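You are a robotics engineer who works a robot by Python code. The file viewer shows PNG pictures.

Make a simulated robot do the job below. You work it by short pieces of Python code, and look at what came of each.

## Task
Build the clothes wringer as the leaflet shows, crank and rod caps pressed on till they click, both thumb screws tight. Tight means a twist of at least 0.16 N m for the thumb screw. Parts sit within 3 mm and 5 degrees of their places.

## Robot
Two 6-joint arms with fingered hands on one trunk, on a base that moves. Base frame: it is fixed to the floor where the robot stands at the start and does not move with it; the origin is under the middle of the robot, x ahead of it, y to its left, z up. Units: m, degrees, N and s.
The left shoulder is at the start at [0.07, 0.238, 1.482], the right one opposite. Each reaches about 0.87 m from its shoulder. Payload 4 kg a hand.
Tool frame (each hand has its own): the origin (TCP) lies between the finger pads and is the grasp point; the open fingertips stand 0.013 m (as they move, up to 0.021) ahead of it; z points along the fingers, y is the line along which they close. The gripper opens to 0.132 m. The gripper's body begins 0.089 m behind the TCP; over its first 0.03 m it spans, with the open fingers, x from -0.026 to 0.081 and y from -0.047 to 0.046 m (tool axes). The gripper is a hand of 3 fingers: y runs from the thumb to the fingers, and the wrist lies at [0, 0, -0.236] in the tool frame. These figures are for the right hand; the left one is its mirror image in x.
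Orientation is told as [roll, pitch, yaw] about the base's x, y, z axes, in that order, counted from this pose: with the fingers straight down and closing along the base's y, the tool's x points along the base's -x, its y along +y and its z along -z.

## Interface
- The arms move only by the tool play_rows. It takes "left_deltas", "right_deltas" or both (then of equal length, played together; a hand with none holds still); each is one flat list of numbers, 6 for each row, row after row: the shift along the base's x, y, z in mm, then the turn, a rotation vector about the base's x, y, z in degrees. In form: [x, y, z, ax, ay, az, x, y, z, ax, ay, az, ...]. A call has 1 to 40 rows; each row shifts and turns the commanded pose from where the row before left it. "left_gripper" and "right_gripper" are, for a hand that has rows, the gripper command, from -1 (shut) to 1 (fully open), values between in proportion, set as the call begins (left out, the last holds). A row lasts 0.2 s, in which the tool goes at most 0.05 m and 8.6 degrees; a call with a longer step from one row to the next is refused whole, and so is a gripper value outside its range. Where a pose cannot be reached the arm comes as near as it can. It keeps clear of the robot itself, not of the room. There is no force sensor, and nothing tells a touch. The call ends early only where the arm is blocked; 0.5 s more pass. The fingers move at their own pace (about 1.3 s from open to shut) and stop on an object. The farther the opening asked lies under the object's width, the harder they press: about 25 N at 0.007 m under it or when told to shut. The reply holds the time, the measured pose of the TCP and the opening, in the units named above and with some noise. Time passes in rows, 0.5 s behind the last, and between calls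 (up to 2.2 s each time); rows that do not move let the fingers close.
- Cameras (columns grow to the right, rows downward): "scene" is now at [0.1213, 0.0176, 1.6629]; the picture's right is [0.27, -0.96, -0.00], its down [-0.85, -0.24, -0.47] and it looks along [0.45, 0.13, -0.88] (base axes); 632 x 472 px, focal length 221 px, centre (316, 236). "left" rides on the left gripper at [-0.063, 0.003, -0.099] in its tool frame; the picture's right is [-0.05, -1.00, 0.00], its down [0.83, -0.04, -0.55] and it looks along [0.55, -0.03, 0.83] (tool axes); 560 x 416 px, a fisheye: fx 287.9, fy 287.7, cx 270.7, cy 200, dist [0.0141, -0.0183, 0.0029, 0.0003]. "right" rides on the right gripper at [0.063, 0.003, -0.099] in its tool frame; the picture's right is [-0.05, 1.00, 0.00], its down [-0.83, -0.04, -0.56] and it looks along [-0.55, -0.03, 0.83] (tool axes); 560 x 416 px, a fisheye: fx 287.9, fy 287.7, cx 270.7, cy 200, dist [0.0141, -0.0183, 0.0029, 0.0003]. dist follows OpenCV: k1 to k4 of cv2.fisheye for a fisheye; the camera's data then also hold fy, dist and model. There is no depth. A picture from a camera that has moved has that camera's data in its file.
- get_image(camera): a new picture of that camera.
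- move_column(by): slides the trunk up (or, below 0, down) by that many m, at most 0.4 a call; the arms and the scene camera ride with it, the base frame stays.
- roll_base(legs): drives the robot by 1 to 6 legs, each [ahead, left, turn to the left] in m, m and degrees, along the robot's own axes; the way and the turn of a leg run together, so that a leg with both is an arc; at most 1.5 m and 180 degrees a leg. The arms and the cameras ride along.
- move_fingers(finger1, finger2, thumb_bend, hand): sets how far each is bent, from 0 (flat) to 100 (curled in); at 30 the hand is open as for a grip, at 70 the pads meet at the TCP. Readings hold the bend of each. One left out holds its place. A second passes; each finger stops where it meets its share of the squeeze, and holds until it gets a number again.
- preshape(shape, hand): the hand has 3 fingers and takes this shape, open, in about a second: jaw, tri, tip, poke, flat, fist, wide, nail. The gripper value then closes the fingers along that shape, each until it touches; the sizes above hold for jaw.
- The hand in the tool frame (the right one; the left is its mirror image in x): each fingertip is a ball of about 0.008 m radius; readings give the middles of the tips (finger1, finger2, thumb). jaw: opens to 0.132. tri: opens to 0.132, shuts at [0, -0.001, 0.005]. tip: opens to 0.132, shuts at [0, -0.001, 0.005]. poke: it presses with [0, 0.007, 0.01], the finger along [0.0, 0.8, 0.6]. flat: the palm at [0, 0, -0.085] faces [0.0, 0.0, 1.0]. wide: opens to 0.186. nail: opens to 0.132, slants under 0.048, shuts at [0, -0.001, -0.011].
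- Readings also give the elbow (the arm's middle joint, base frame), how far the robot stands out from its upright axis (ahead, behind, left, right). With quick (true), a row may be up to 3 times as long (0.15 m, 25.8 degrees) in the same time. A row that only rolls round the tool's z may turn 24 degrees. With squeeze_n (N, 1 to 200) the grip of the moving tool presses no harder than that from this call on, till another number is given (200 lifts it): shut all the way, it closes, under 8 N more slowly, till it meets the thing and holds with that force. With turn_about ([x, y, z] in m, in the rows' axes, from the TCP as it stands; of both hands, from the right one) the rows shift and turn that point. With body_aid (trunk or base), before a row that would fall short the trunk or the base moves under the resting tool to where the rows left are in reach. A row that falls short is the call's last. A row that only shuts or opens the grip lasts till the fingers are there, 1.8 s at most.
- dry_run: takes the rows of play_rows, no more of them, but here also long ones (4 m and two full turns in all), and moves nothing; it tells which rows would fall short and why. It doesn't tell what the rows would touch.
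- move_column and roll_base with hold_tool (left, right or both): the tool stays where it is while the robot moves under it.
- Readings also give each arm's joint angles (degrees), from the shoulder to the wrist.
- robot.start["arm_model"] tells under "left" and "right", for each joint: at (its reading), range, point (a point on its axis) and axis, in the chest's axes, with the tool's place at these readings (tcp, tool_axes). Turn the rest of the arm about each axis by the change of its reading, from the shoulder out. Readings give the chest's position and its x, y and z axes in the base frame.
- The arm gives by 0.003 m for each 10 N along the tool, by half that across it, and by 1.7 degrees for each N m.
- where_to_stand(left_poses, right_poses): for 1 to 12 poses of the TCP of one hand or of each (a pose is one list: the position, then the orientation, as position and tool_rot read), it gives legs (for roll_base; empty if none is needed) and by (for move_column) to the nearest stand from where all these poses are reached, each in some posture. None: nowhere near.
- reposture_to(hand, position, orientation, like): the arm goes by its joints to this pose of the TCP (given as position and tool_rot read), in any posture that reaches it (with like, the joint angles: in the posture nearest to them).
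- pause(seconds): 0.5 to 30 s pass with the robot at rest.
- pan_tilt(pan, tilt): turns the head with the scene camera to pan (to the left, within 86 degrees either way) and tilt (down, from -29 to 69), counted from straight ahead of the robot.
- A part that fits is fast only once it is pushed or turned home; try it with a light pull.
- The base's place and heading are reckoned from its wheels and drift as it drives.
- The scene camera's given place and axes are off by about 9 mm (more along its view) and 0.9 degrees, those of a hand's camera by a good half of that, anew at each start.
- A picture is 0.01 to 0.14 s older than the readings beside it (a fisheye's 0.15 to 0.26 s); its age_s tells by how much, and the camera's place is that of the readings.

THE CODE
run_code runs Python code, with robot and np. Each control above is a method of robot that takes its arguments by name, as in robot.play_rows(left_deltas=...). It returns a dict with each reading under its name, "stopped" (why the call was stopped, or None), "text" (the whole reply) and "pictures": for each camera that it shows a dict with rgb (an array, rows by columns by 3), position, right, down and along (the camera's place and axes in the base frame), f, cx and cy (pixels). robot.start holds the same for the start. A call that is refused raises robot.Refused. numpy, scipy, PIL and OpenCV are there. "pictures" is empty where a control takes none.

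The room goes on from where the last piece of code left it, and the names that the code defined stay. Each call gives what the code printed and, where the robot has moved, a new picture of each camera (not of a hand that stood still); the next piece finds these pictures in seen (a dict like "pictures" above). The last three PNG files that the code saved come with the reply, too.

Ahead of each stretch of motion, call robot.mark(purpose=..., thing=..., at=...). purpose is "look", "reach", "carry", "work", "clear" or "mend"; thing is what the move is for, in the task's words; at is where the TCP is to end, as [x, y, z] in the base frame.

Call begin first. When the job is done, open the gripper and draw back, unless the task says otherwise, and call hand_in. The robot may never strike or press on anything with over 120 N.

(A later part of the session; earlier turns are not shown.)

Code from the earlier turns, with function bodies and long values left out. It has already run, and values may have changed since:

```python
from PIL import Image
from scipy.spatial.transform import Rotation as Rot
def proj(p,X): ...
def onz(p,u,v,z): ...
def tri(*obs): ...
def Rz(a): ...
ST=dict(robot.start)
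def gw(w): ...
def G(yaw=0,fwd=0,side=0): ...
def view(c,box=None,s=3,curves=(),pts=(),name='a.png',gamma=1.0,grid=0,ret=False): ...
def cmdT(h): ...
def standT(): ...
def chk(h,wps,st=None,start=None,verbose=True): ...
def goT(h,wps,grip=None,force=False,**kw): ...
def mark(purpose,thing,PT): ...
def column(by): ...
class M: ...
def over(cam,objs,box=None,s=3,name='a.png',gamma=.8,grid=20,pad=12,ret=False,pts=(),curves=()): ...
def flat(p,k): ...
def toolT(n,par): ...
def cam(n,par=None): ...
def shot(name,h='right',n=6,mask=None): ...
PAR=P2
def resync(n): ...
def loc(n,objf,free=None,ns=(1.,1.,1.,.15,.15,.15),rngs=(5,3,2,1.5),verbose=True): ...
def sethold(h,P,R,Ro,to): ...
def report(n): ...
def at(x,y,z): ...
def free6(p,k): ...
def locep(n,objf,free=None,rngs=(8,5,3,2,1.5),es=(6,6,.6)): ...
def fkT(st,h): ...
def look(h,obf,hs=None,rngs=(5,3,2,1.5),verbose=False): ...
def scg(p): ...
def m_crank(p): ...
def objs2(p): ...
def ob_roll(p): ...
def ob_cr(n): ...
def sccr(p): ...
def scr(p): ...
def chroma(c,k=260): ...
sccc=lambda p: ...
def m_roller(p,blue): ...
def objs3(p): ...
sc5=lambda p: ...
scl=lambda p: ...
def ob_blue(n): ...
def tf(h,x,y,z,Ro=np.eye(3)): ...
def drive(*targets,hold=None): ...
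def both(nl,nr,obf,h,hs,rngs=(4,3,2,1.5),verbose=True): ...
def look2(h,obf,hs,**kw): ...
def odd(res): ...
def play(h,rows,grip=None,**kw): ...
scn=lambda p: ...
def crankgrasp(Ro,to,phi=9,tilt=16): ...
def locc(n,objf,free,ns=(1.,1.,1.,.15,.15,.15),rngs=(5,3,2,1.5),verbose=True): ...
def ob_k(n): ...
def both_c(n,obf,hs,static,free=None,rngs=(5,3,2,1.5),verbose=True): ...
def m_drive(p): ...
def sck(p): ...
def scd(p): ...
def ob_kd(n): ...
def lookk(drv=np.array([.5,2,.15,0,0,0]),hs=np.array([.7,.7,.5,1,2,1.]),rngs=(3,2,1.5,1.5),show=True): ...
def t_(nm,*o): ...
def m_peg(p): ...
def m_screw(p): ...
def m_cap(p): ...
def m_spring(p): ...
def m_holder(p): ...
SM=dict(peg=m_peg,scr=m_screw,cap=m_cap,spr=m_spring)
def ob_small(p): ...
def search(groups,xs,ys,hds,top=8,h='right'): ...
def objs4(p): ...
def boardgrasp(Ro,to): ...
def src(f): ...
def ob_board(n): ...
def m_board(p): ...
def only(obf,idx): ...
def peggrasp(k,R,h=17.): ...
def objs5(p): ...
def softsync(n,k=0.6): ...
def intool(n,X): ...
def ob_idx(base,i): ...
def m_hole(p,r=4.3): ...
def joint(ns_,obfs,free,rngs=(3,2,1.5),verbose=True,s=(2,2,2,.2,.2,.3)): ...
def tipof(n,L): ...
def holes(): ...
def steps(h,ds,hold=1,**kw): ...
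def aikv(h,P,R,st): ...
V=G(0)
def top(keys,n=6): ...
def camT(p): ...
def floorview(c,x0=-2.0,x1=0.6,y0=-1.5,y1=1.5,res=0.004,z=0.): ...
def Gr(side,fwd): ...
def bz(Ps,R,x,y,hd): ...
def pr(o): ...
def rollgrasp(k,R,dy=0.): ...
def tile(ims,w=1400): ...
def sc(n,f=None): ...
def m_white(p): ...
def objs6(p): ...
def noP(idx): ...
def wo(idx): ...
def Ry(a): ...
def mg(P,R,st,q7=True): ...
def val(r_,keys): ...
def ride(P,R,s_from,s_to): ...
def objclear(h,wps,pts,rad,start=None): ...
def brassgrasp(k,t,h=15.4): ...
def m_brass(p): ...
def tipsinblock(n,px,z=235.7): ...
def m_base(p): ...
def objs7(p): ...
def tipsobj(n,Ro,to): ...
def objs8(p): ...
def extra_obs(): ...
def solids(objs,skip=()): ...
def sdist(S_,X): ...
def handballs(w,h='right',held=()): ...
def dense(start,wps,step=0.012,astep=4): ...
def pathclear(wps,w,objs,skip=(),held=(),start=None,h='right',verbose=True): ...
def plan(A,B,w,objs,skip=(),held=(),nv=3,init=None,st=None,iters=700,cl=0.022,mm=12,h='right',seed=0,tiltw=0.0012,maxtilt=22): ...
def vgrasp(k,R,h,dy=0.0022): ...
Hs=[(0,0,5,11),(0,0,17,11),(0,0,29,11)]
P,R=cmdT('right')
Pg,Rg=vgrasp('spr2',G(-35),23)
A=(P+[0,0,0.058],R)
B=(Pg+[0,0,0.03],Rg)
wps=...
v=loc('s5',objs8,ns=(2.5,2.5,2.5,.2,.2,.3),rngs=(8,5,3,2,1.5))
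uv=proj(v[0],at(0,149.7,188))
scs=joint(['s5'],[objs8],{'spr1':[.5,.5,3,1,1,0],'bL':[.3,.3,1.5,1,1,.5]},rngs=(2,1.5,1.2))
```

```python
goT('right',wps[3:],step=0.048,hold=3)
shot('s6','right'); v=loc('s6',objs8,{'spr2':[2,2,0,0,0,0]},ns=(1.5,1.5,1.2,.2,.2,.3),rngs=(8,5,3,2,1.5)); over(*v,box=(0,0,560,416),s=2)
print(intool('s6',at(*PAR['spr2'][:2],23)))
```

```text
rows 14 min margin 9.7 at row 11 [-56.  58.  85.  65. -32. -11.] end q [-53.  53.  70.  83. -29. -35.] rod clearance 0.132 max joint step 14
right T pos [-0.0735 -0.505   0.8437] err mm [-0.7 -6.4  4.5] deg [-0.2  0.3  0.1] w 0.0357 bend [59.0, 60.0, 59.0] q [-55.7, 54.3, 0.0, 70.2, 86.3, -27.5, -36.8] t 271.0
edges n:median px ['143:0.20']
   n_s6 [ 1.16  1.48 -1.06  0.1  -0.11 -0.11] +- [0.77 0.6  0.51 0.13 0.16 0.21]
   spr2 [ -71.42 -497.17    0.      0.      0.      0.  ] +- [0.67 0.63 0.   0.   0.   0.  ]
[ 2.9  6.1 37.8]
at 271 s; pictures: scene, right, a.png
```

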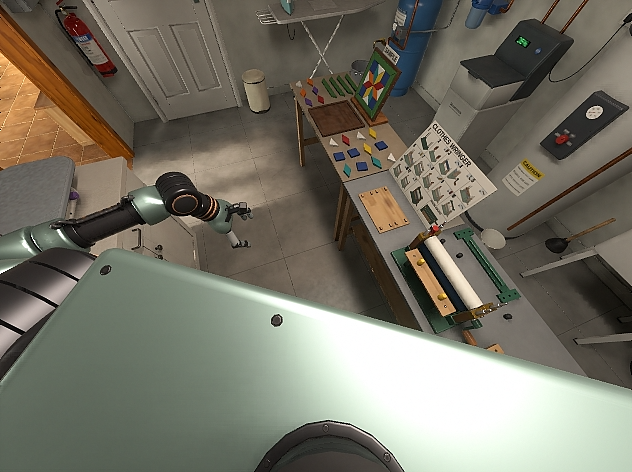

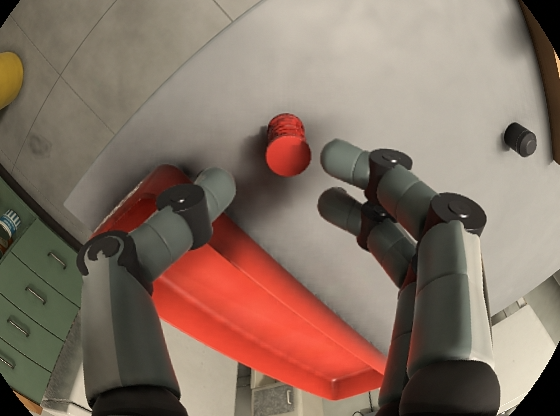

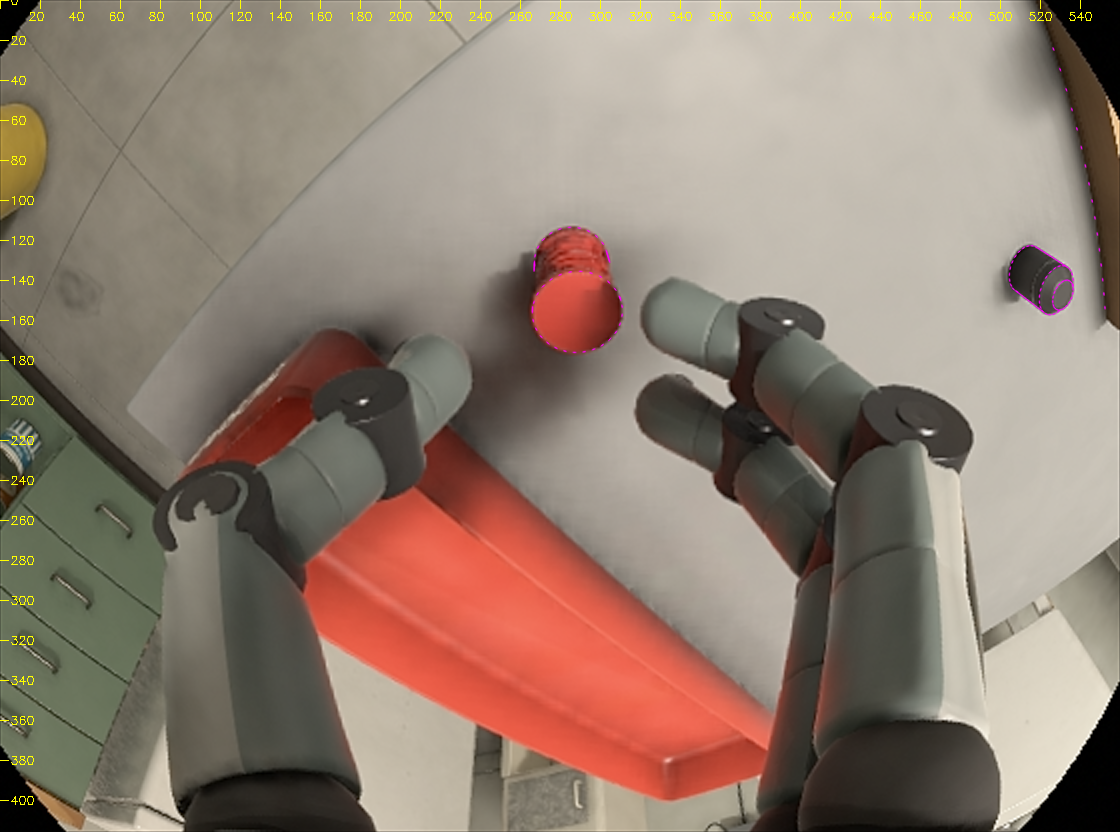

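```python
c=cam('s6'); print([np.round((onz(c,u,v_,at(0,0,z)[2])-at(0,0,0))*1000) for u,v_,z in((260,250,0),(340,322,0),(230,262,42),(320,330,42))])
softsync('s6',0.65)
Pg,Rg=vgrasp('spr2',G(-35),23)
w_=[(Pg+[0,0,0.016],Rg,0.018),(Pg,Rg,0.016)]
cl=pathclear(w_,0.035,objs8(PAR),skip=[19]); assert cl>0.004
goT('right',w_,hold=2)
shot('s7','right'); v=loc('s7',objs8,ns=(1.5,1.5,1.2,.2,.2,.3),rngs=(6,4,3,2,1.5)); over(*v,box=(160,90,380,280),s=5)
print(intool('s7',at(*PAR['spr2'][:2],23)))
```

```text
[array([  -5., -569.,    0.]), array([ 132., -571.,    0.]), array([ -39., -563.,   42.]), array([  65., -562.,   42.])]
softsync [ 0.4 -5.1  2.9] [-0.14  0.13 -0.  ]
clearance 9.0 mm: ball 22 vs obj 21 at [ -73. -499.   28.]
rows 2 min margin 16.8 at row 0 [-49.  50.  66.  82. -30. -39.] end q [-45.  47.  61.  81. -32. -43.] rod clearance 0.303 max joint step 5
right T pos [-0.0753 -0.4985  0.8101] err mm [-2.6  0.5  0.9] deg [-0.1  0.3  0. ] w 0.0357 bend [59.0, 60.0, 59.0] q [-45.8, 47.4, 0.0, 61.4, 82.1, -31.4, -42.7] t 271.9
edges n:median px ['100:0.21']
   n_s7 [ 1.03  0.75 -1.18  0.09 -0.12 -0.05] +- [0.17 0.13 0.31 0.14 0.15 0.07]
[-1.4  2.1  4.2]
at 272 s; pictures: scene, right, a.png
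```

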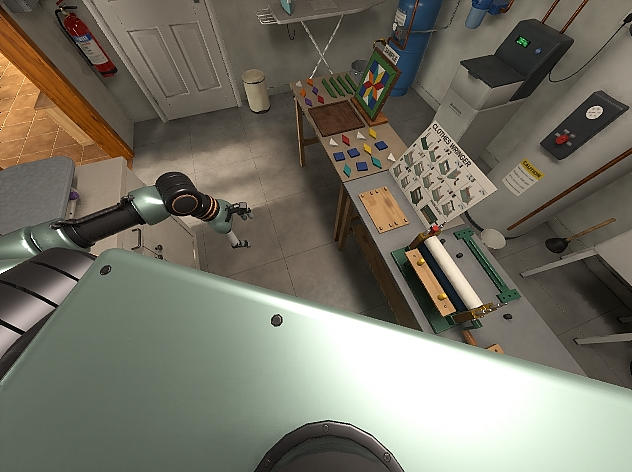

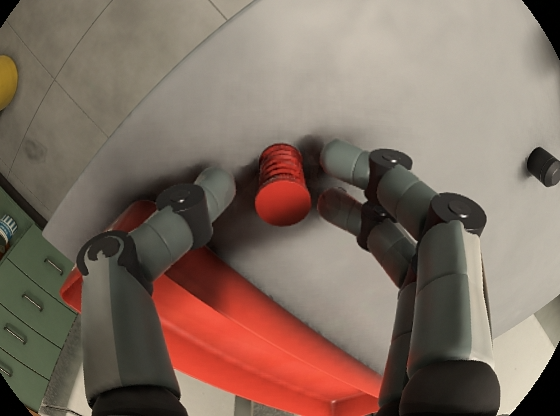

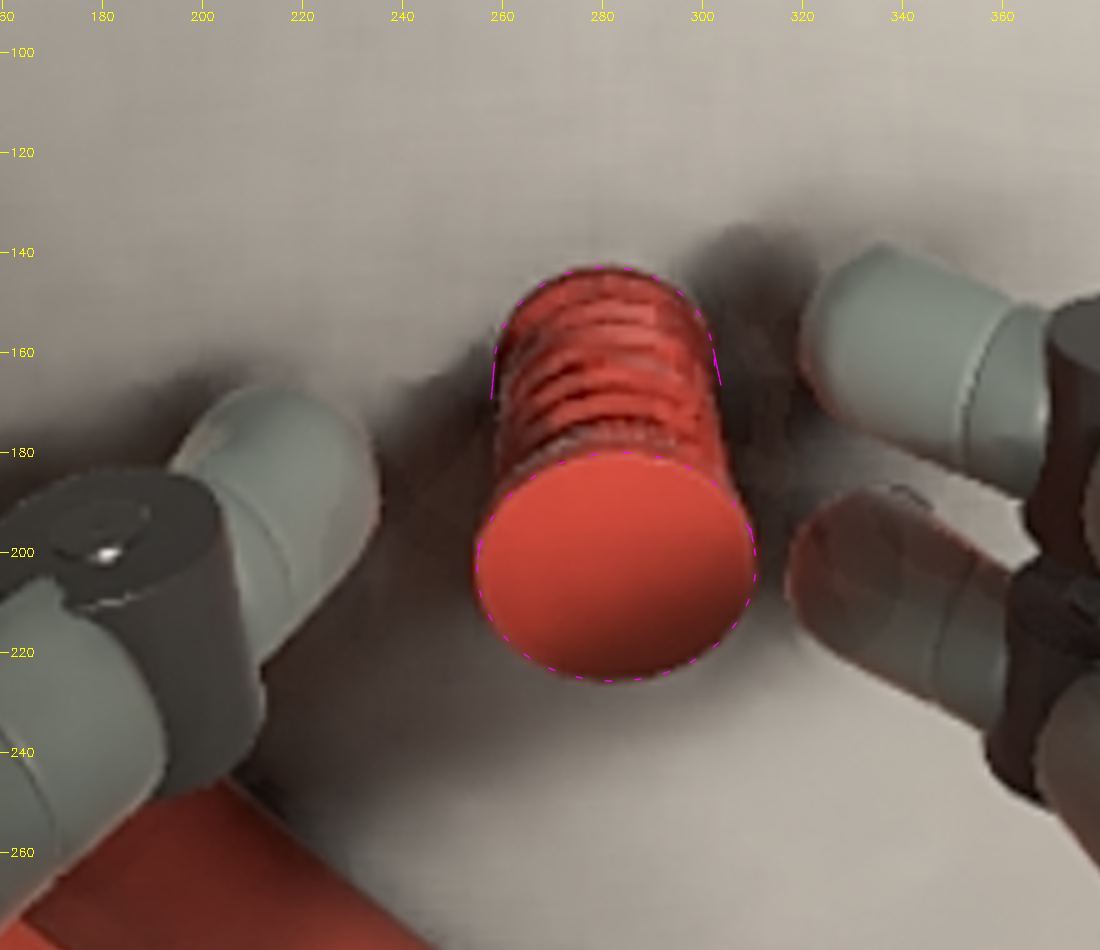

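```python
d=Rg@np.array([-0.6,-0.6,0])
steps('right',[tuple(d)],hold=2,grip=-1,squeeze_n=10); print(ST['right_fingertips'])
shot('s8','right'); v=loc('s8',objs8,{'spr2':[1,1,0,2,2,0]},ns=(1.5,1.5,1.,.2,.2,.3),rngs=(6,4,3,2,1.5)); over(*v,box=(160,90,380,280),s=5)
print(intool('s8',at(*PAR['spr2'][:2],23)))
sethold('right',*toolT('s8',PAR),*free6(PAR,'spr2')); ob_s2=ob_idx(objs8,19)
P,R=cmdT('right'); A=(P+[0,0,0.032],R); B=tf('right',0,-149.7,230,Rz(35))
wps=[(P+[0,0,0.012],R,0.012),A+(0.02,)]+plan(A,B,0.013,objs8(PAR),skip=[19],held=Hs,nv=4,init=[(-85,-370,105),(-105,-230,160),(-95,-130,225),(-35,-115,268)],iters=900,mm=9,cl=0.025)+[tf('right',0,-149.7,214,Rz(35))+(0.016,)]
pathclear(wps[2:],0.013,objs8(PAR),skip=[19],held=Hs,start=A); chk('right',wps)
```

```text
right T pos [-0.0757 -0.5005  0.8109] err mm [-3.2 -0.7  1.7] deg [0.3 0.1 0.1] w 0.0132 bend [66.0, 65.0, 67.0] q [-45.8, 47.3, 0.0, 60.9, 83.7, -31.1, -44.5] t 273.8
[[0.012, 0.0145, 0.0053], [-0.0124, 0.0156, 0.0052], [0.0, -0.0124, 0.0032]]
edges n:median px ['96:0.22']
   n_s8 [ 0.45  0.28 -0.76  0.03 -0.03 -0.06] +- [0.71 0.59 0.41 0.16 0.18 0.21]
   spr2 [ -71.02 -496.77    0.     -0.61    0.34    0.  ] +- [0.66 0.62 0.   0.41 0.41 0.  ]
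[-1.   4.2  4.6]
cost 0.90 length 0.542 turn 43 clear 0.0131 margin 9.1
[[ -86. -374.  105.   -3.    3.    4.]
 [-100. -240.  170.   -7.   -1.    4.]
 [ -84. -129.  243.   -3.   -2.    2.]
 [ -21. -109.  272.    4.   -1.   -1.]]
clearance 6.9 mm: ball 5 vs obj 0 at [  -1. -154.  242.]
rows 19 min margin 9.1 at row 3 [-57.  59.  84.  67. -32. -15.] end q [-17.  58. 104.  56. -80. -22.] rod clearance 0.143 max joint step 11
at 274 s; pictures: scene, right, a.png
```

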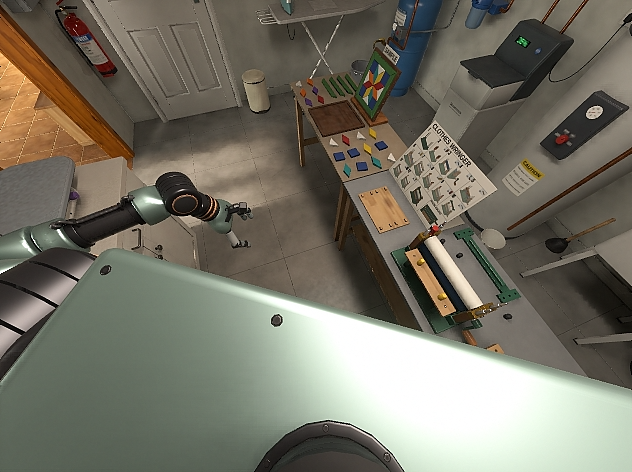

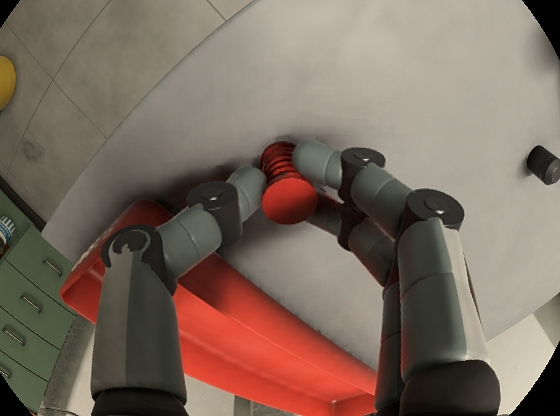

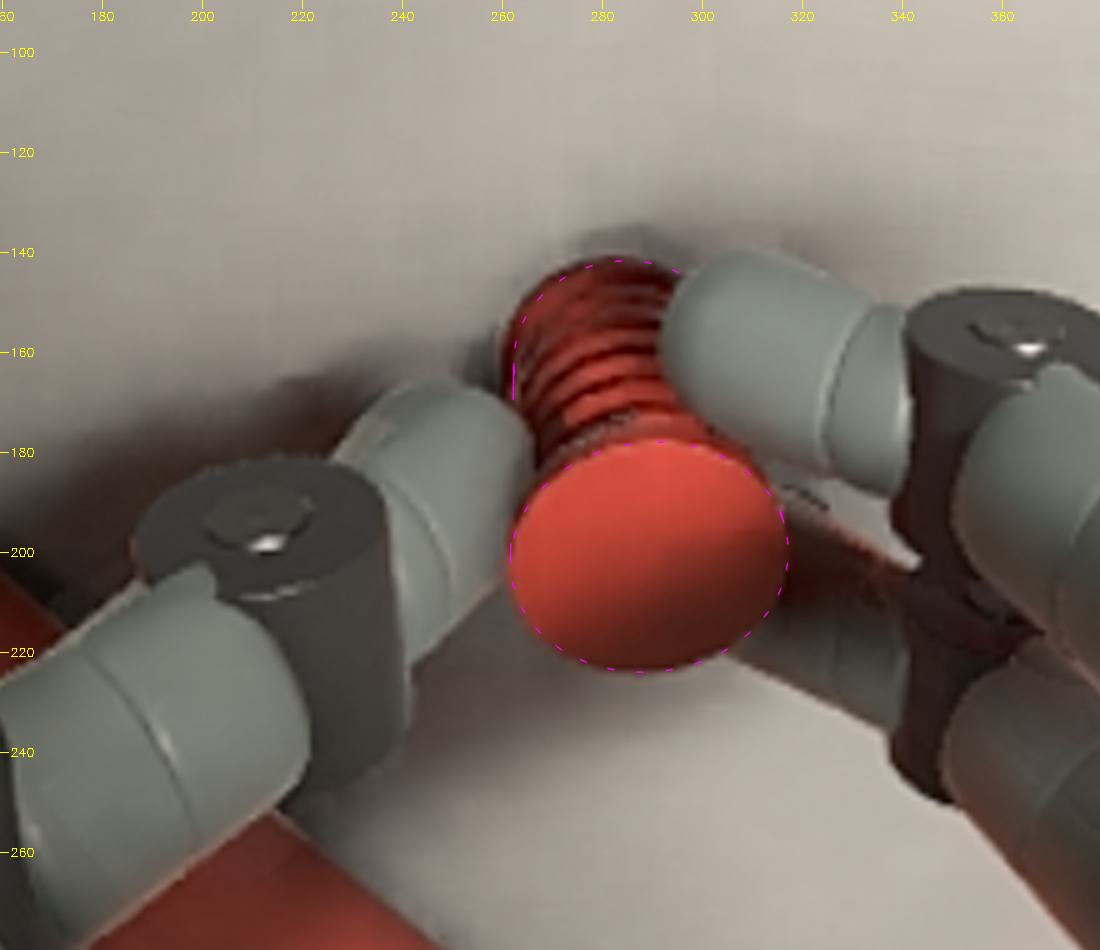

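```python
mark('carry','red spring',tf('right',0,-149.7,171,Rz(35))[0])
goT('right',wps[:-1],step=0.046,hold=3)
def m_spring(p):
    r_,h_,hb,ht=p['spring']; m=M(); m.Cyl((0,0,0),(0,0,hb),r_,5,(48,0)); m.Cyl((0,0,h_-ht),(0,0,h_),r_,2,(0,36)); m.sol.append(('cyl',np.array([0,0,hb]),np.array([0,0,h_-ht]),r_-1)); return m
SM['spr']=m_spring
v,n=look('right',ob_s2,hs=[1,1,1,2,2,0],rngs=(8,5,3,2,1.5),verbose=True); over(*v,box=(170,20,400,280),s=3.6)
```

```text
rows 18 min margin 9.1 at row 3 [-57.  59.  84.  67. -32. -15.] end q [-18.  63. 106.  60. -79. -20.] rod clearance 0.143 max joint step 11
right T pos [-0.003  -0.1537  1.0368] err mm [-2.   0.6 -1.9] deg [0.4 0.1 0.1] w 0.0132 bend [67.0, 66.0, 67.0] q [-21.0, 66.2, 0.0, 107.7, 62.1, -75.8, -18.6] t 278.6
edges n:median px ['1179:0.27']
   n_i70 [ 0.74  0.21 -0.31 -0.11 -0.03  0.03] +- [0.09 0.07 0.1  0.02 0.03 0.01]
   hd_right [ 0.08 -1.    0.41 -1.35 -0.54  0.  ] +- [0.21 0.24 0.42 0.39 0.4  0.  ]
held at mm [  -0.62 -149.91  227.62] rot [-1.16 -0.68 35.1 ]
    i70 slip [ 0.1 -1.   0.4 -1.3 -0.5  0. ] tool-cmd [-1.3  0.4 -2.8]
at 279 s; pictures: scene, right, a.png
```

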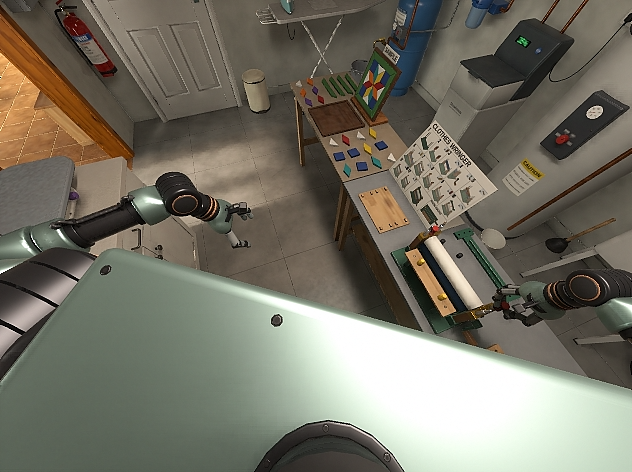

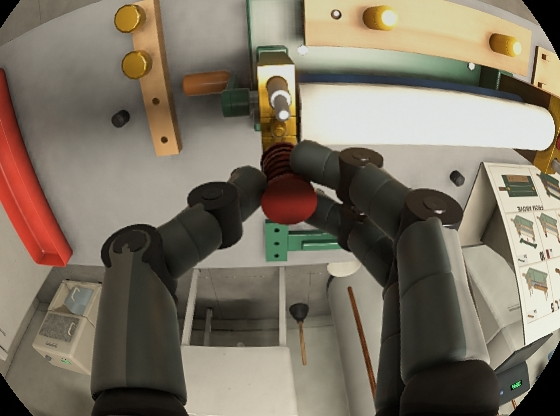

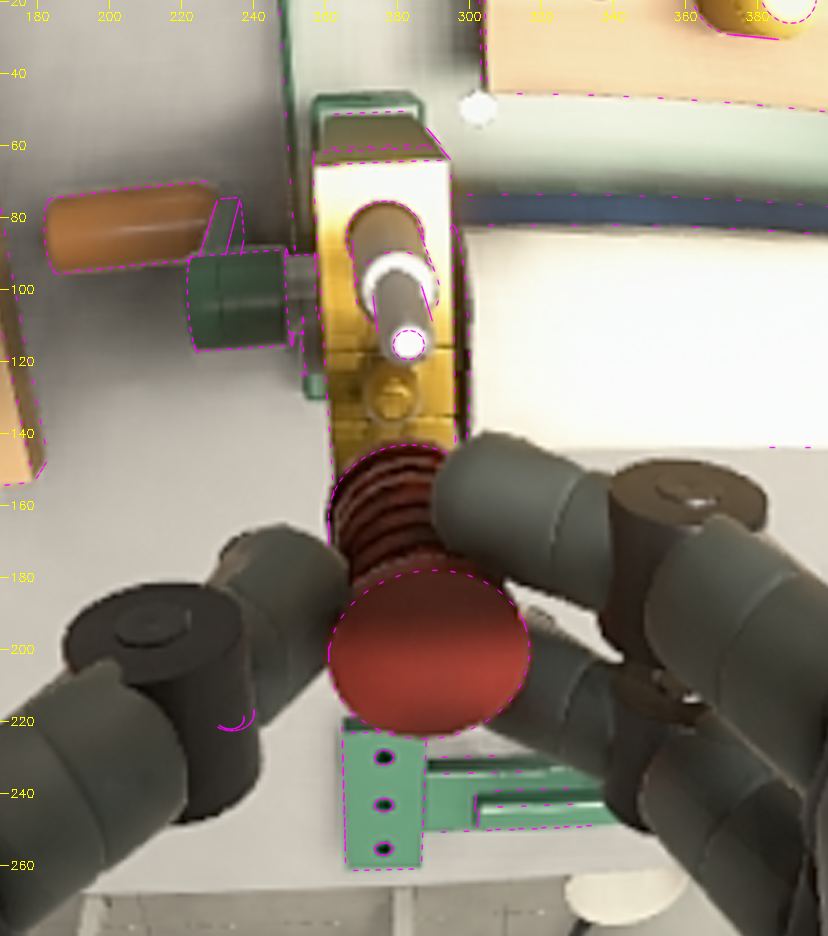

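```python
resync(n)
goT('right',[tf('right',0,-149.7,205,Rz(35))+(0.012,),tf('right',0,-149.7,184.5,Rz(35))+(0.011,)],hold=2)
v,n=look('right',ob_s2,hs=[.2,.2,.2,.4,.4,0]); over(*v,box=(200,60,380,290),s=4)
```

```text
resync [-1.3  0.1 -2.8] [0.22 0.07 0.09]
rows 4 min margin 20.6 at row 0 [-17.  59. 104.  58. -80. -23.] end q [-15.  52.  99.  53. -80. -28.] rod clearance 0.160 max joint step 3
right T pos [-0.0027 -0.1527  0.9936] err mm [-1.7  1.2  0.8] deg [-0.4  0.1  0.1] w 0.0132 bend [67.0, 66.0, 67.0] q [-16.4, 54.5, 0.0, 100.7, 54.4, -79.2, -26.4] t 280.0
held at mm [  -0.06 -149.05  184.64] rot [-0.26  0.09 35.08]
    i71 slip [ 0.  0.  0.  0. -0.  0.] tool-cmd [-0.1  0.8  0.2]
at 280 s; pictures: scene, right, a.png
```

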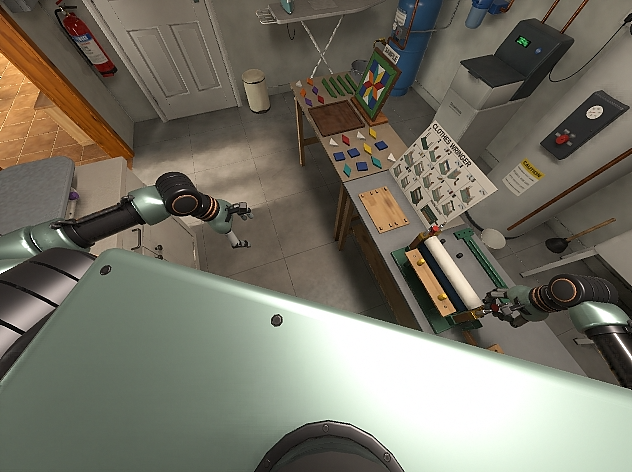

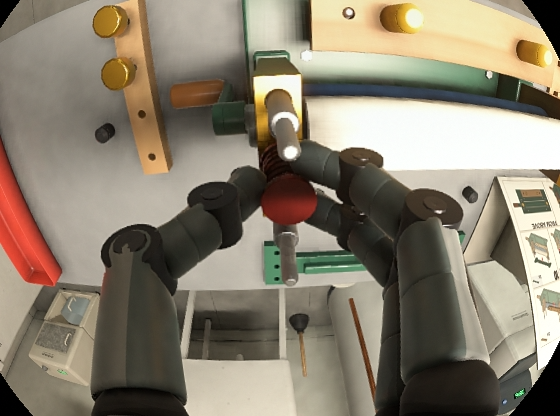

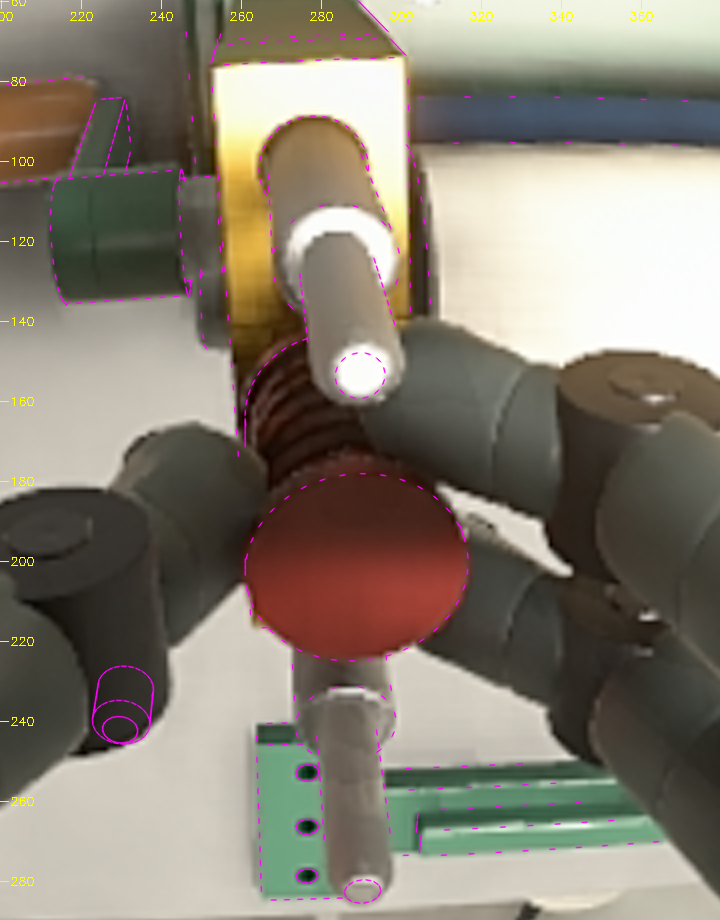

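```python
steps('right',[(0,-0.3,-3),(0,0,-2.5),(0,0,-3)],hold=1)
v,n=look('right',ob_s2,hs=[.4,.4,.7,1,1,0])
if report(n)[1][2]<at(0,0,177.5)[2]:
    steps('right',[(0,0,-2.8),(0,0,-2.5)],hold=1)
    v,n=look('right',ob_s2,hs=[.4,.4,.7,1,1,0])
over(*v,box=(200,60,380,290),s=4)
```

```text
right T pos [-0.0011 -0.1532  0.985 ] err mm [-0.2  1.   0.7] deg [-0.4  0.1  0.1] w 0.0132 bend [67.0, 66.0, 67.0] q [-15.8, 52.7, 0.0, 99.3, 53.0, -79.2, -27.8] t 281.0
held at mm [   0.17 -149.23  177.25] rot [-0.16 -0.03 35.09]
    i72 slip [-0.1  0.1  0.2  0.1 -0.1  0. ] tool-cmd [0.3 0.8 1.1]
held at mm [   0.17 -149.23  177.25] rot [-0.16 -0.03 35.09]
right T pos [-0.0022 -0.1546  0.9808] err mm [-1.2 -0.5  1.8] deg [-0.4 -0.2  0.1] w 0.0131 bend [67.0, 66.0, 67.0] q [-15.8, 51.9, 0.0, 98.9, 52.3, -79.0, -28.2] t 281.6
held at mm [  -0.07 -149.29  173.09] rot [-0.36 -0.18 35.08]
    i73 slip [-0.1  0.   0.2 -0.1 -0.1  0. ] tool-cmd [0.1 0.8 2.1]
at 282 s; pictures: scene, right, a.png
```

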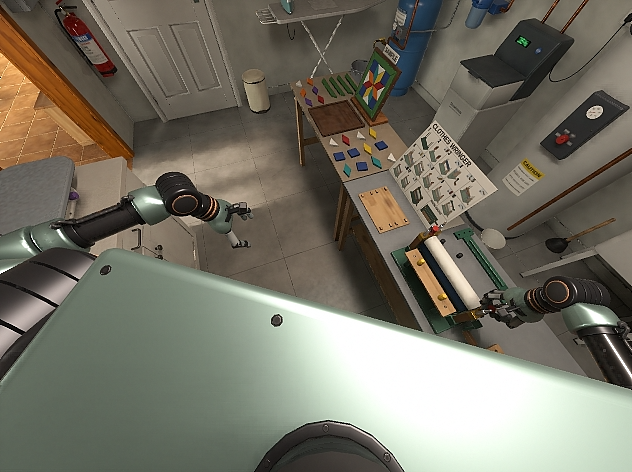

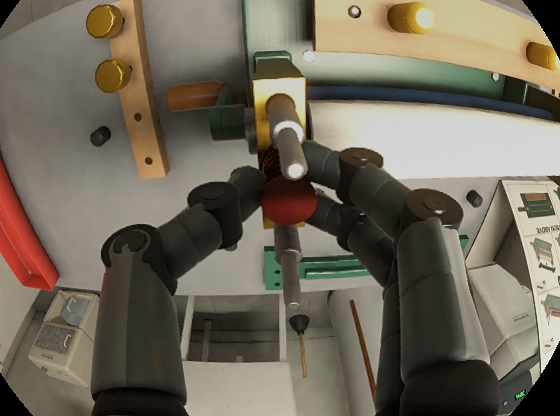

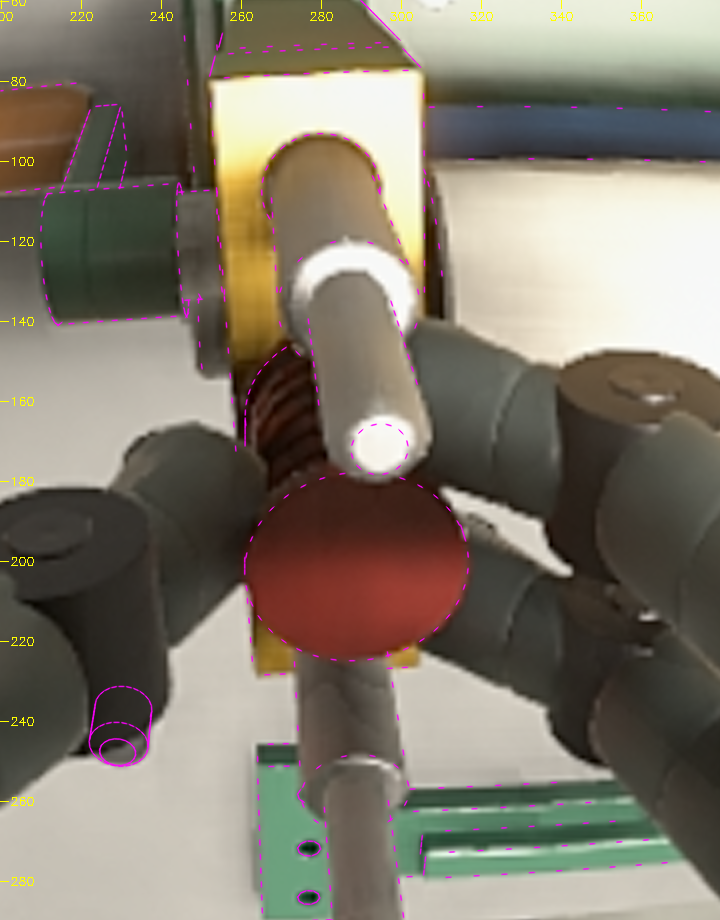

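```python
PAR['spr2']=np.array([0,-149.4,172,0,0,0])
out6=[]
Rb=G(90)
for x in np.arange(-0.52,-0.43,0.02):
  for y in np.arange(-0.38,-0.1,0.02):
    for hd in range(62,88,3):
        def hz(Ps,R,q7,zs=(1.493,1.46,1.43,1.40,1.37,1.34,1.31,1.28),need=8):
            b=[]
            for z in zs:
                m=min(mg(P,R,(x,y,hd,z),q7) for P in Ps); b.append((m,z))
                if m>=need: return round(m,1),z
            m,z=max(b); return round(m,1),z
        pk=hz([at(256,-3,13),at(256,-3,45)],Rb,1)
        if pk[0]<6: continue
        pl=hz([at(0,0,223),at(0,0,262),at(70,0,264)],Rb,1)
        if pl[0]<6: continue
        c1=hz([at(142,144,16),at(142,144,45)],V,0); c2=hz([at(173,60,16),at(173,60,45)],V,0)
        L=hz([at(sx*28,150,z) for sx in(-1,1) for z in(236,262)],V,0)
        out6.append((min(pk[0],pl[0],c1[0],c2[0],L[0]),round(x,2),round(y,2),hd,pk,pl,c1,c2,L))
for o in sorted(out6,key=lambda o:-(min(o[0],8)+20*(o[4][1]+o[6][1]+o[7][1])))[:14]: print(*[np.round(q,3).tolist() for q in o])
```

```text
8.0 -0.44 -0.3 83 [14.4, 1.37] [17.5, 1.493] [10.1, 1.37] [19.9, 1.4] [8.0, 1.493]
7.4 -0.44 -0.28 83 [20.3, 1.37] [7.7, 1.493] [16.3, 1.37] [15.6, 1.43] [7.4, 1.493]
7.3 -0.46 -0.26 80 [11.9, 1.37] [11.1, 1.493] [15.6, 1.37] [8.7, 1.43] [7.3, 1.493]
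6.0 -0.44 -0.26 80 [9.7, 1.4] [13.7, 1.493] [11.1, 1.4] [18.8, 1.43] [6.0, 1.493]
4.4 -0.44 -0.22 77 [18.2, 1.4] [8.0, 1.493] [9.2, 1.43] [13.5, 1.46] [4.4, 1.493]
9.4 -0.44 -0.32 86 [10.2, 1.37] [12.6, 1.493] [14.4, 1.34] [18.0, 1.4] [9.4, 1.493]
6.7 -0.44 -0.28 80 [17.5, 1.37] [18.8, 1.493] [14.9, 1.37] [11.0, 1.43] [6.7, 1.493]
7.7 -0.44 -0.3 80 [10.6, 1.37] [14.8, 1.493] [13.0, 1.34] [17.5, 1.4] [7.7, 1.493]
5.8 -0.48 -0.2 74 [9.4, 1.37] [9.6, 1.493] [8.9, 1.4] [11.9, 1.43] [5.8, 1.493]
8.7 -0.48 -0.26 80 [12.1, 1.34] [9.4, 1.493] [14.5, 1.34] [13.9, 1.4] [8.7, 1.493]
9.2 -0.46 -0.3 83 [15.0, 1.34] [15.3, 1.493] [14.0, 1.34] [12.4, 1.4] [9.2, 1.493]
9.0 -0.44 -0.32 83 [19.5, 1.34] [17.8, 1.493] [12.1, 1.34] [13.7, 1.4] [9.0, 1.493]
8.1 -0.44 -0.3 77 [17.7, 1.34] [9.7, 1.493] [9.7, 1.34] [12.2, 1.4] [8.1, 1.493]
7.9 -0.48 -0.26 77 [8.0, 1.34] [21.8, 1.493] [13.0, 1.34] [8.7, 1.4] [7.9, 1.493]
at 282 s; pictures: none, as the robot has not moved
```

```python
Image.fromarray(np.hstack([floorview(cam(k),x0=-1.4,x1=0.3,y0=-1.6,y1=0.2,res=0.003) for k in('s6','s1')])).save('a.png')
print(tri((cam('s6'),22,72),(cam('s1'),17,20)))
```

```text
(array([-0.9389, -1.545 , -0.3056]), [2.3, 2.3])
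at 282 s; pictures: a.png
```

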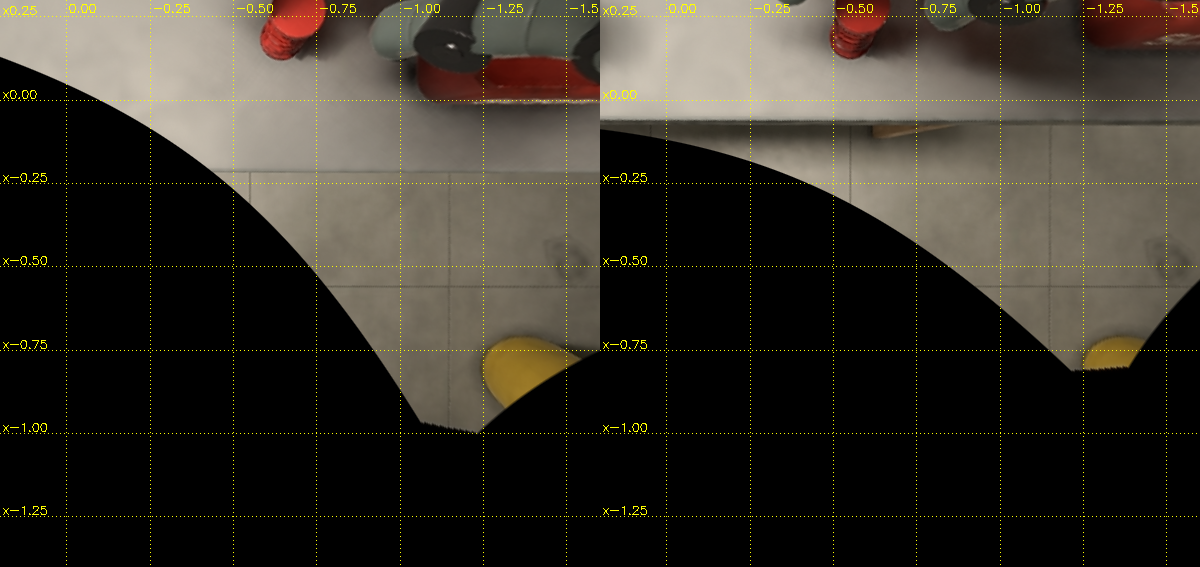

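```python
P,R=cmdT('right'); mark('clear','red spring',P+[0,0,0.07])
steps('right',[(0,0,1.5)],hold=1,grip=gw(0.035))
P,R=cmdT('right'); goT('right',[(P+[0,0,0.02],R,0.02),(P+[0,0,0.066],R,0.025)])
def bargrasp(h=7.6): Ro,to=flat(PAR,'barp'); R=Ro@G(90); return to+[0,0,h/1000]-R@np.array([0,0.0003,0.005]),R
Pg,Rg=bargrasp(); mark('reach','top bar',Pg)
BS=(-0.465,-0.28,80.5)
drive(BS)
shot('t0','right'); v=locep('t0',objs8,{'spr2':[1,1,2,0,0,0]},rngs=(12,8,5,3,2,1.5)); over(*v,box=(0,0,560,416),s=2); print(standT(),ST['stands out'])
```

```text
right T pos [-0.002  -0.155   0.9813] err mm [-1.  -0.8  0.8] deg [-0.4 -0.1  0.2] w 0.026 bend [63.0, 62.0, 63.0] q [-15.8, 52.0, 0.0, 98.9, 52.4, -79.0, -28.2] t 282.5
rows 3 min margin 14.0 at row 2 [-19.  66. 107.  64. -77. -20.] end q [-19.  66. 107.  64. -77. -20.] rod clearance 0.168 max joint step 7
right T pos [-0.0025 -0.1549  1.0468] err mm [-1.5 -0.7  0.3] deg [-0.2  0.   0.1] w 0.0361 bend [60.0, 59.0, 59.0] q [-22.4, 70.6, 0.0, 107.7, 67.0, -73.3, -18.2] t 283.7
[]
legs [[-0.046 -0.151 25.292]] stand [-0.4693 -0.2762 79.9077  1.492 ]
left T pos [-0.7089  0.1399  1.1008] err mm [-3.1 -2.5  1.8] deg [ 0.4 -0.1  0.2] w 0.0732 bend [48.0, 48.0, 48.0] q [-25.3, 69.5, 0.0, 129.9, 62.2, -62.6, 56.7] t 285.9
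right T pos [ 0.0539 -0.0118  1.047 ] err mm [ 2.9 -4.9  0.5] deg [-0.2  0.2  0.3] w 0.0361 bend [60.0, 59.0, 59.0] q [-22.4, 70.7, 0.0, 107.6, 67.2, -73.2, -18.3] t 285.9
edges n:median px ['1054:0.20']
   n_t0 [ 0.03  0.01 -0.63 -0.02 -0.03 -0.  ] +- [0.79 0.79 0.07 0.03 0.02 0.12]
   ep9 [ 1.53  0.44 -0.1 ] +- [0.8  0.81 0.12]
   spr2 [  -0.88 -149.43  171.93    0.      0.      0.  ] +- [0.21 0.81 1.53 0.   0.   0.  ]
(np.float64(-0.468192975981192), np.float64(-0.2750157002742376), np.float64(79.81272212539959), 1.4920000000000002) [0.435, 0.263, 0.615, 0.614]
at 286 s; pictures: scene, right, left, a.png
```

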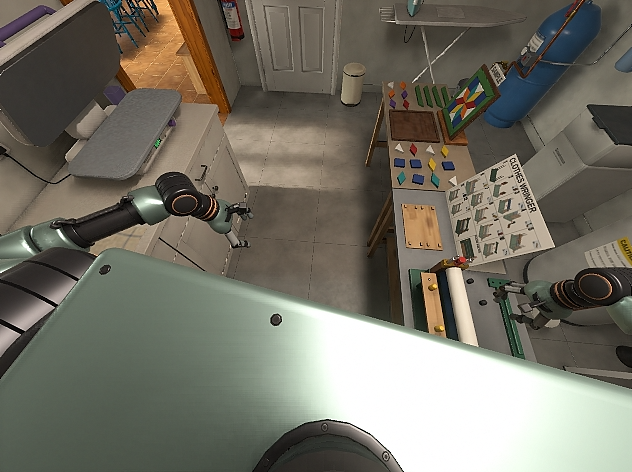

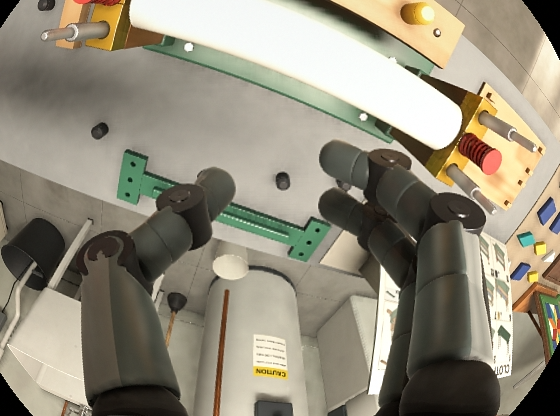

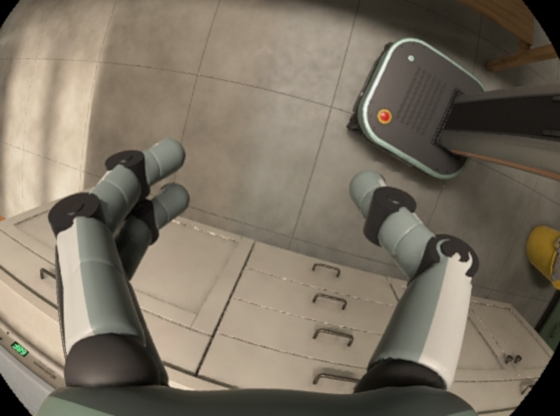

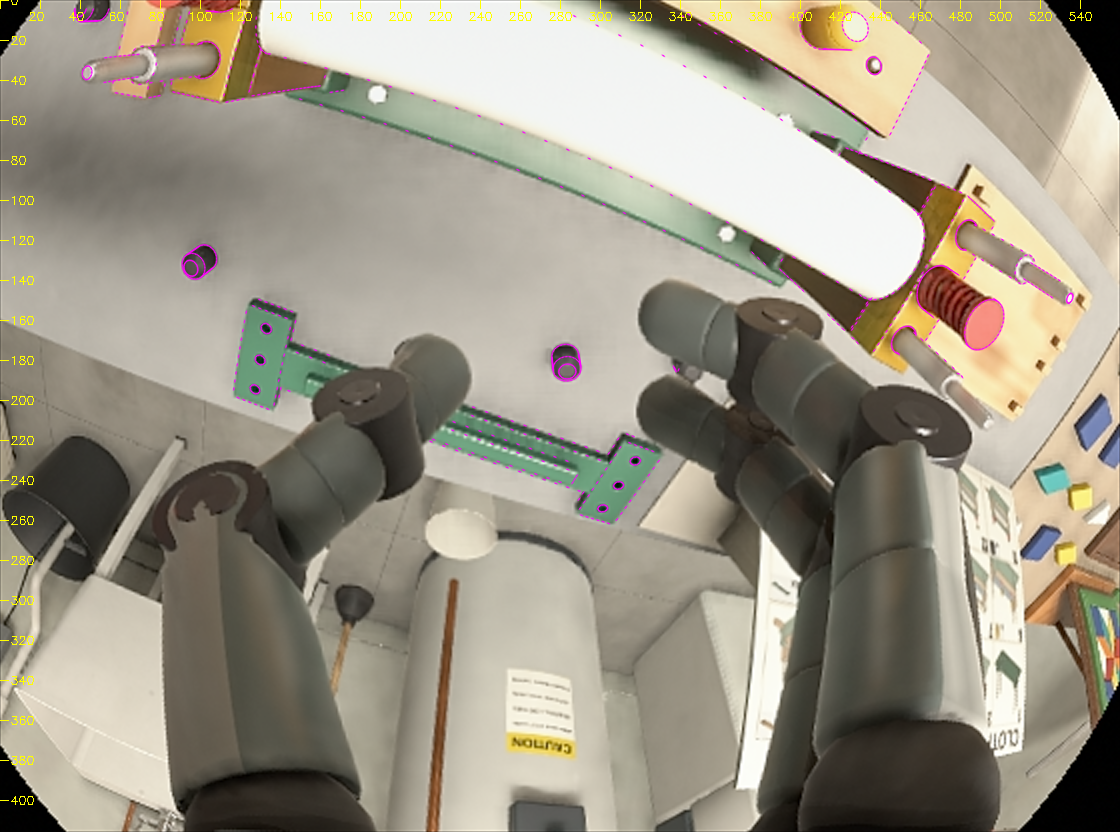

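```python
st=standT(); Pg,Rg=bargrasp()
for dz in(0.11,0.12,0.13,0.14,0.15,0.16): print(dz,[round(mg(Pg+[0,0,z],Rg,st[:3]+(st[3]-dz,)),1) for z in(0,0.03,0.1)])
DZ=0.145
P,R=cmdT('right'); wps=[(at(150,-8,240),G(58)),(Pg+[0,0,DZ+0.035],Rg)]
pathclear(wps,0.05,objs8(PAR)); chk('right',wps)
```

```text
0.11 [np.float64(-3.9), np.float64(9.2), np.float64(26.8)]
0.12 [np.float64(-1.2), np.float64(13.8), np.float64(25.6)]
0.13 [np.float64(3.0), np.float64(17.6), np.float64(24.3)]
0.14 [np.float64(9.2), np.float64(20.9), np.float64(23.0)]
0.15 [np.float64(13.8), np.float64(22.7), np.float64(21.7)]
0.16 [np.float64(17.4), np.float64(21.9), np.float64(20.4)]
clearance 87.0 mm: ball 5 vs obj 8 at [ 64.  -7. 262.]
rows 10 min margin 14.1 at row 0 [-18.  66. 103.  64. -77. -30.] end q [  16.   50.   46.   49.  -77. -131.] rod clearance 0.213 max joint step 13
at 286 s; pictures: none, as the robot has not moved
```

```python
goT('right',wps,grip=gw(0.05),step=0.048,astep=8.4)
column(-DZ)
shot('t1','right'); v=loc('t1',objs8,{'barp':[1.5,1.5,.5]},ns=(2,2,2,.2,.2,.4),rngs=(8,5,3,2,1.5)); over(*v,box=(0,0,560,416),s=2)
print(tipsobj('t1',*flat(PAR,'barp')))
```

```text
rows 10 min margin 14.1 at row 0 [-18.  66. 103.  64. -77. -30.] end q [  16.   50.   46.   49.  -77. -131.] rod clearance 0.213 max joint step 13
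right T pos [ 0.2609 -0.0053  0.9759] err mm [ 4.7 -1.8  2.1] deg [-0.  -0.2  0.1] w 0.0508 bend [55.0, 55.0, 55.0] q [15.2, 50.8, 0.0, 46.8, 50.0, -76.8, -131.2] t 288.6
column -0.145 -0.145
left T pos [-0.7085  0.1415  0.9565] err mm [-4.5 -2.5  2.5] deg [ 0.4 -0.2  0.2] w 0.0732 bend [48.0, 48.0, 48.0] q [-25.3, 69.7, 0.0, 130.0, 62.2, -62.4, 56.8] t 291.0
right T pos [ 0.2604 -0.0063  0.8315] err mm [ 4.2 -2.8  2.7] deg [-0.  -0.2  0.1] w 0.0508 bend [55.0, 55.0, 55.0] q [15.2, 50.8, 0.0, 46.9, 50.0, -76.9, -131.1] t 291.0
edges n:median px ['181:0.30']
   n_t1 [-0.99  0.33 -0.73 -0.17  0.02 -0.17] +- [0.77 1.07 0.48 0.14 0.12 0.19]
   barp [254.72  -3.38  -2.  ] +- [0.73 1.01 0.19]
[[-28.4 -14.1  44.3]
 [-28.4   9.4  44.4]
 [ 39.1  -2.1  45.2]]
at 291 s; pictures: scene, right, left, a.png
```

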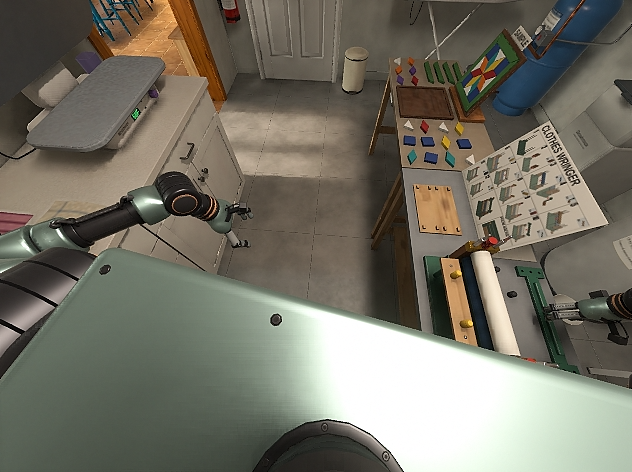

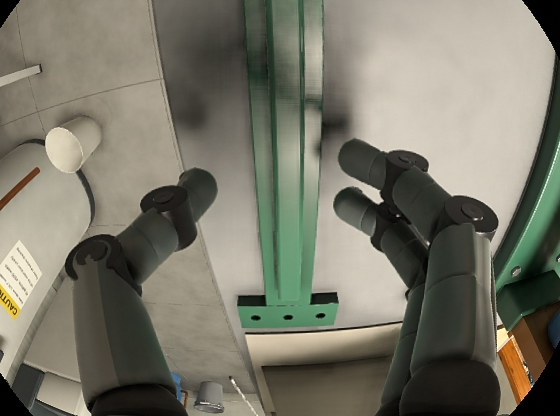

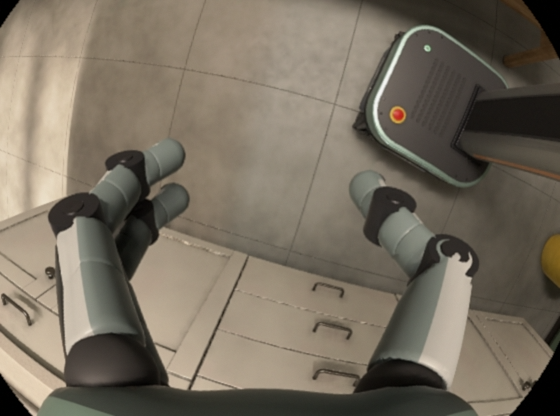

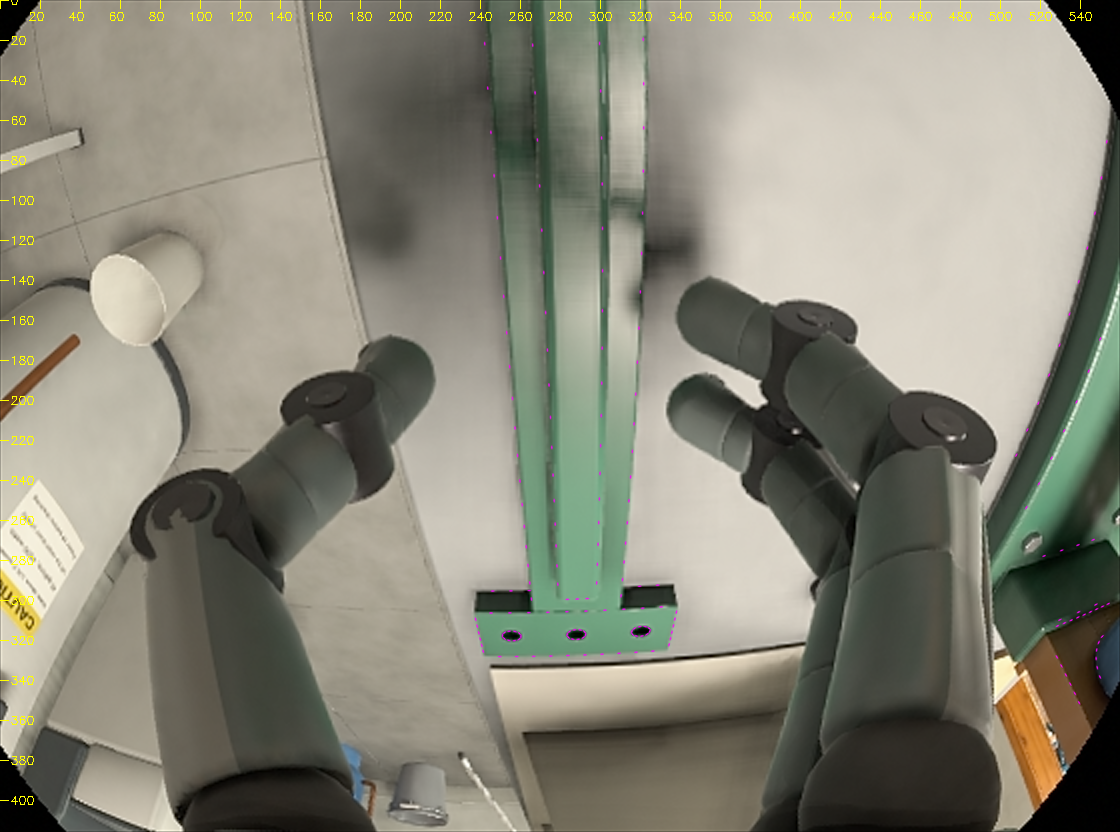

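```python
softsync('t1',0.7)
Pg,Rg=bargrasp(8.3)
goT('right',[(Pg+[0,0,0.018],Rg,0.02),(Pg+[0,0,0.004],Rg,0.014),(Pg,Rg,0.004)],hold=2)
shot('t2','right'); v=loc('t2',objs8,ns=(2,2,2,.2,.2,.4),rngs=(8,5,3,2,1.5))
scs=joint(['t1','t2'],[objs8,objs8],{'barp':[1,1,.3]},s=(1.5,1.5,1.2,.15,.15,.3)); over(*scs[1],box=(0,0,560,416),s=2)
print(tipsobj('t2',*flat(PAR,'barp')), np.round(Rot.from_matrix(toolT('t2',PAR)[1]@Rg.T).as_rotvec(degrees=True),2),(toolT('t2',PAR)[0]-cmdT('right')[0])*1000)
```

```text
softsync [ 3.6 -2.5  1.7] [-0.15 -0.28 -0.07]
rows 3 min margin 12.7 at row 2 [  22.   46.   35.   44.  -71. -136.] end q [  22.   46.   35.   44.  -71. -136.] rod clearance 0.066 max joint step 5
right T pos [ 0.2583 -0.0039  0.7939] err mm [ 3.3 -0.5 -0.6] deg [ 0.1 -0.1  0.1] w 0.0508 bend [55.0, 55.0, 55.0] q [20.9, 46.3, 0.0, 36.2, 45.2, -71.7, -136.1] t 292.0
edges n:median px ['158:0.23']
   n_t2 [-1.79 -0.3   0.98 -0.13  0.15  0.1 ] +- [0.06 0.49 0.29 0.12 0.08 0.04]
edges n:median px ['181:0.30', '159:0.22']
   n_t1 [-1.14  0.4  -0.76 -0.11  0.   -0.2 ] +- [0.51 0.69 0.37 0.11 0.09 0.12]
   n_t2 [-1.98 -0.07  0.88 -0.07  0.14  0.04] +- [0.48 0.71 0.27 0.11 0.08 0.12]
   barp [254.54  -3.04  -2.06] +- [0.48 0.64 0.12]
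[[-32.2 -12.3   8.5]
 [-32.3  11.2   8.7]
 [ 35.2   0.1   9.2]] [-0.    0.02  0.16] [ 0.8172 -0.0653  0.1755]
at 292 s; pictures: scene, right, a.png
```

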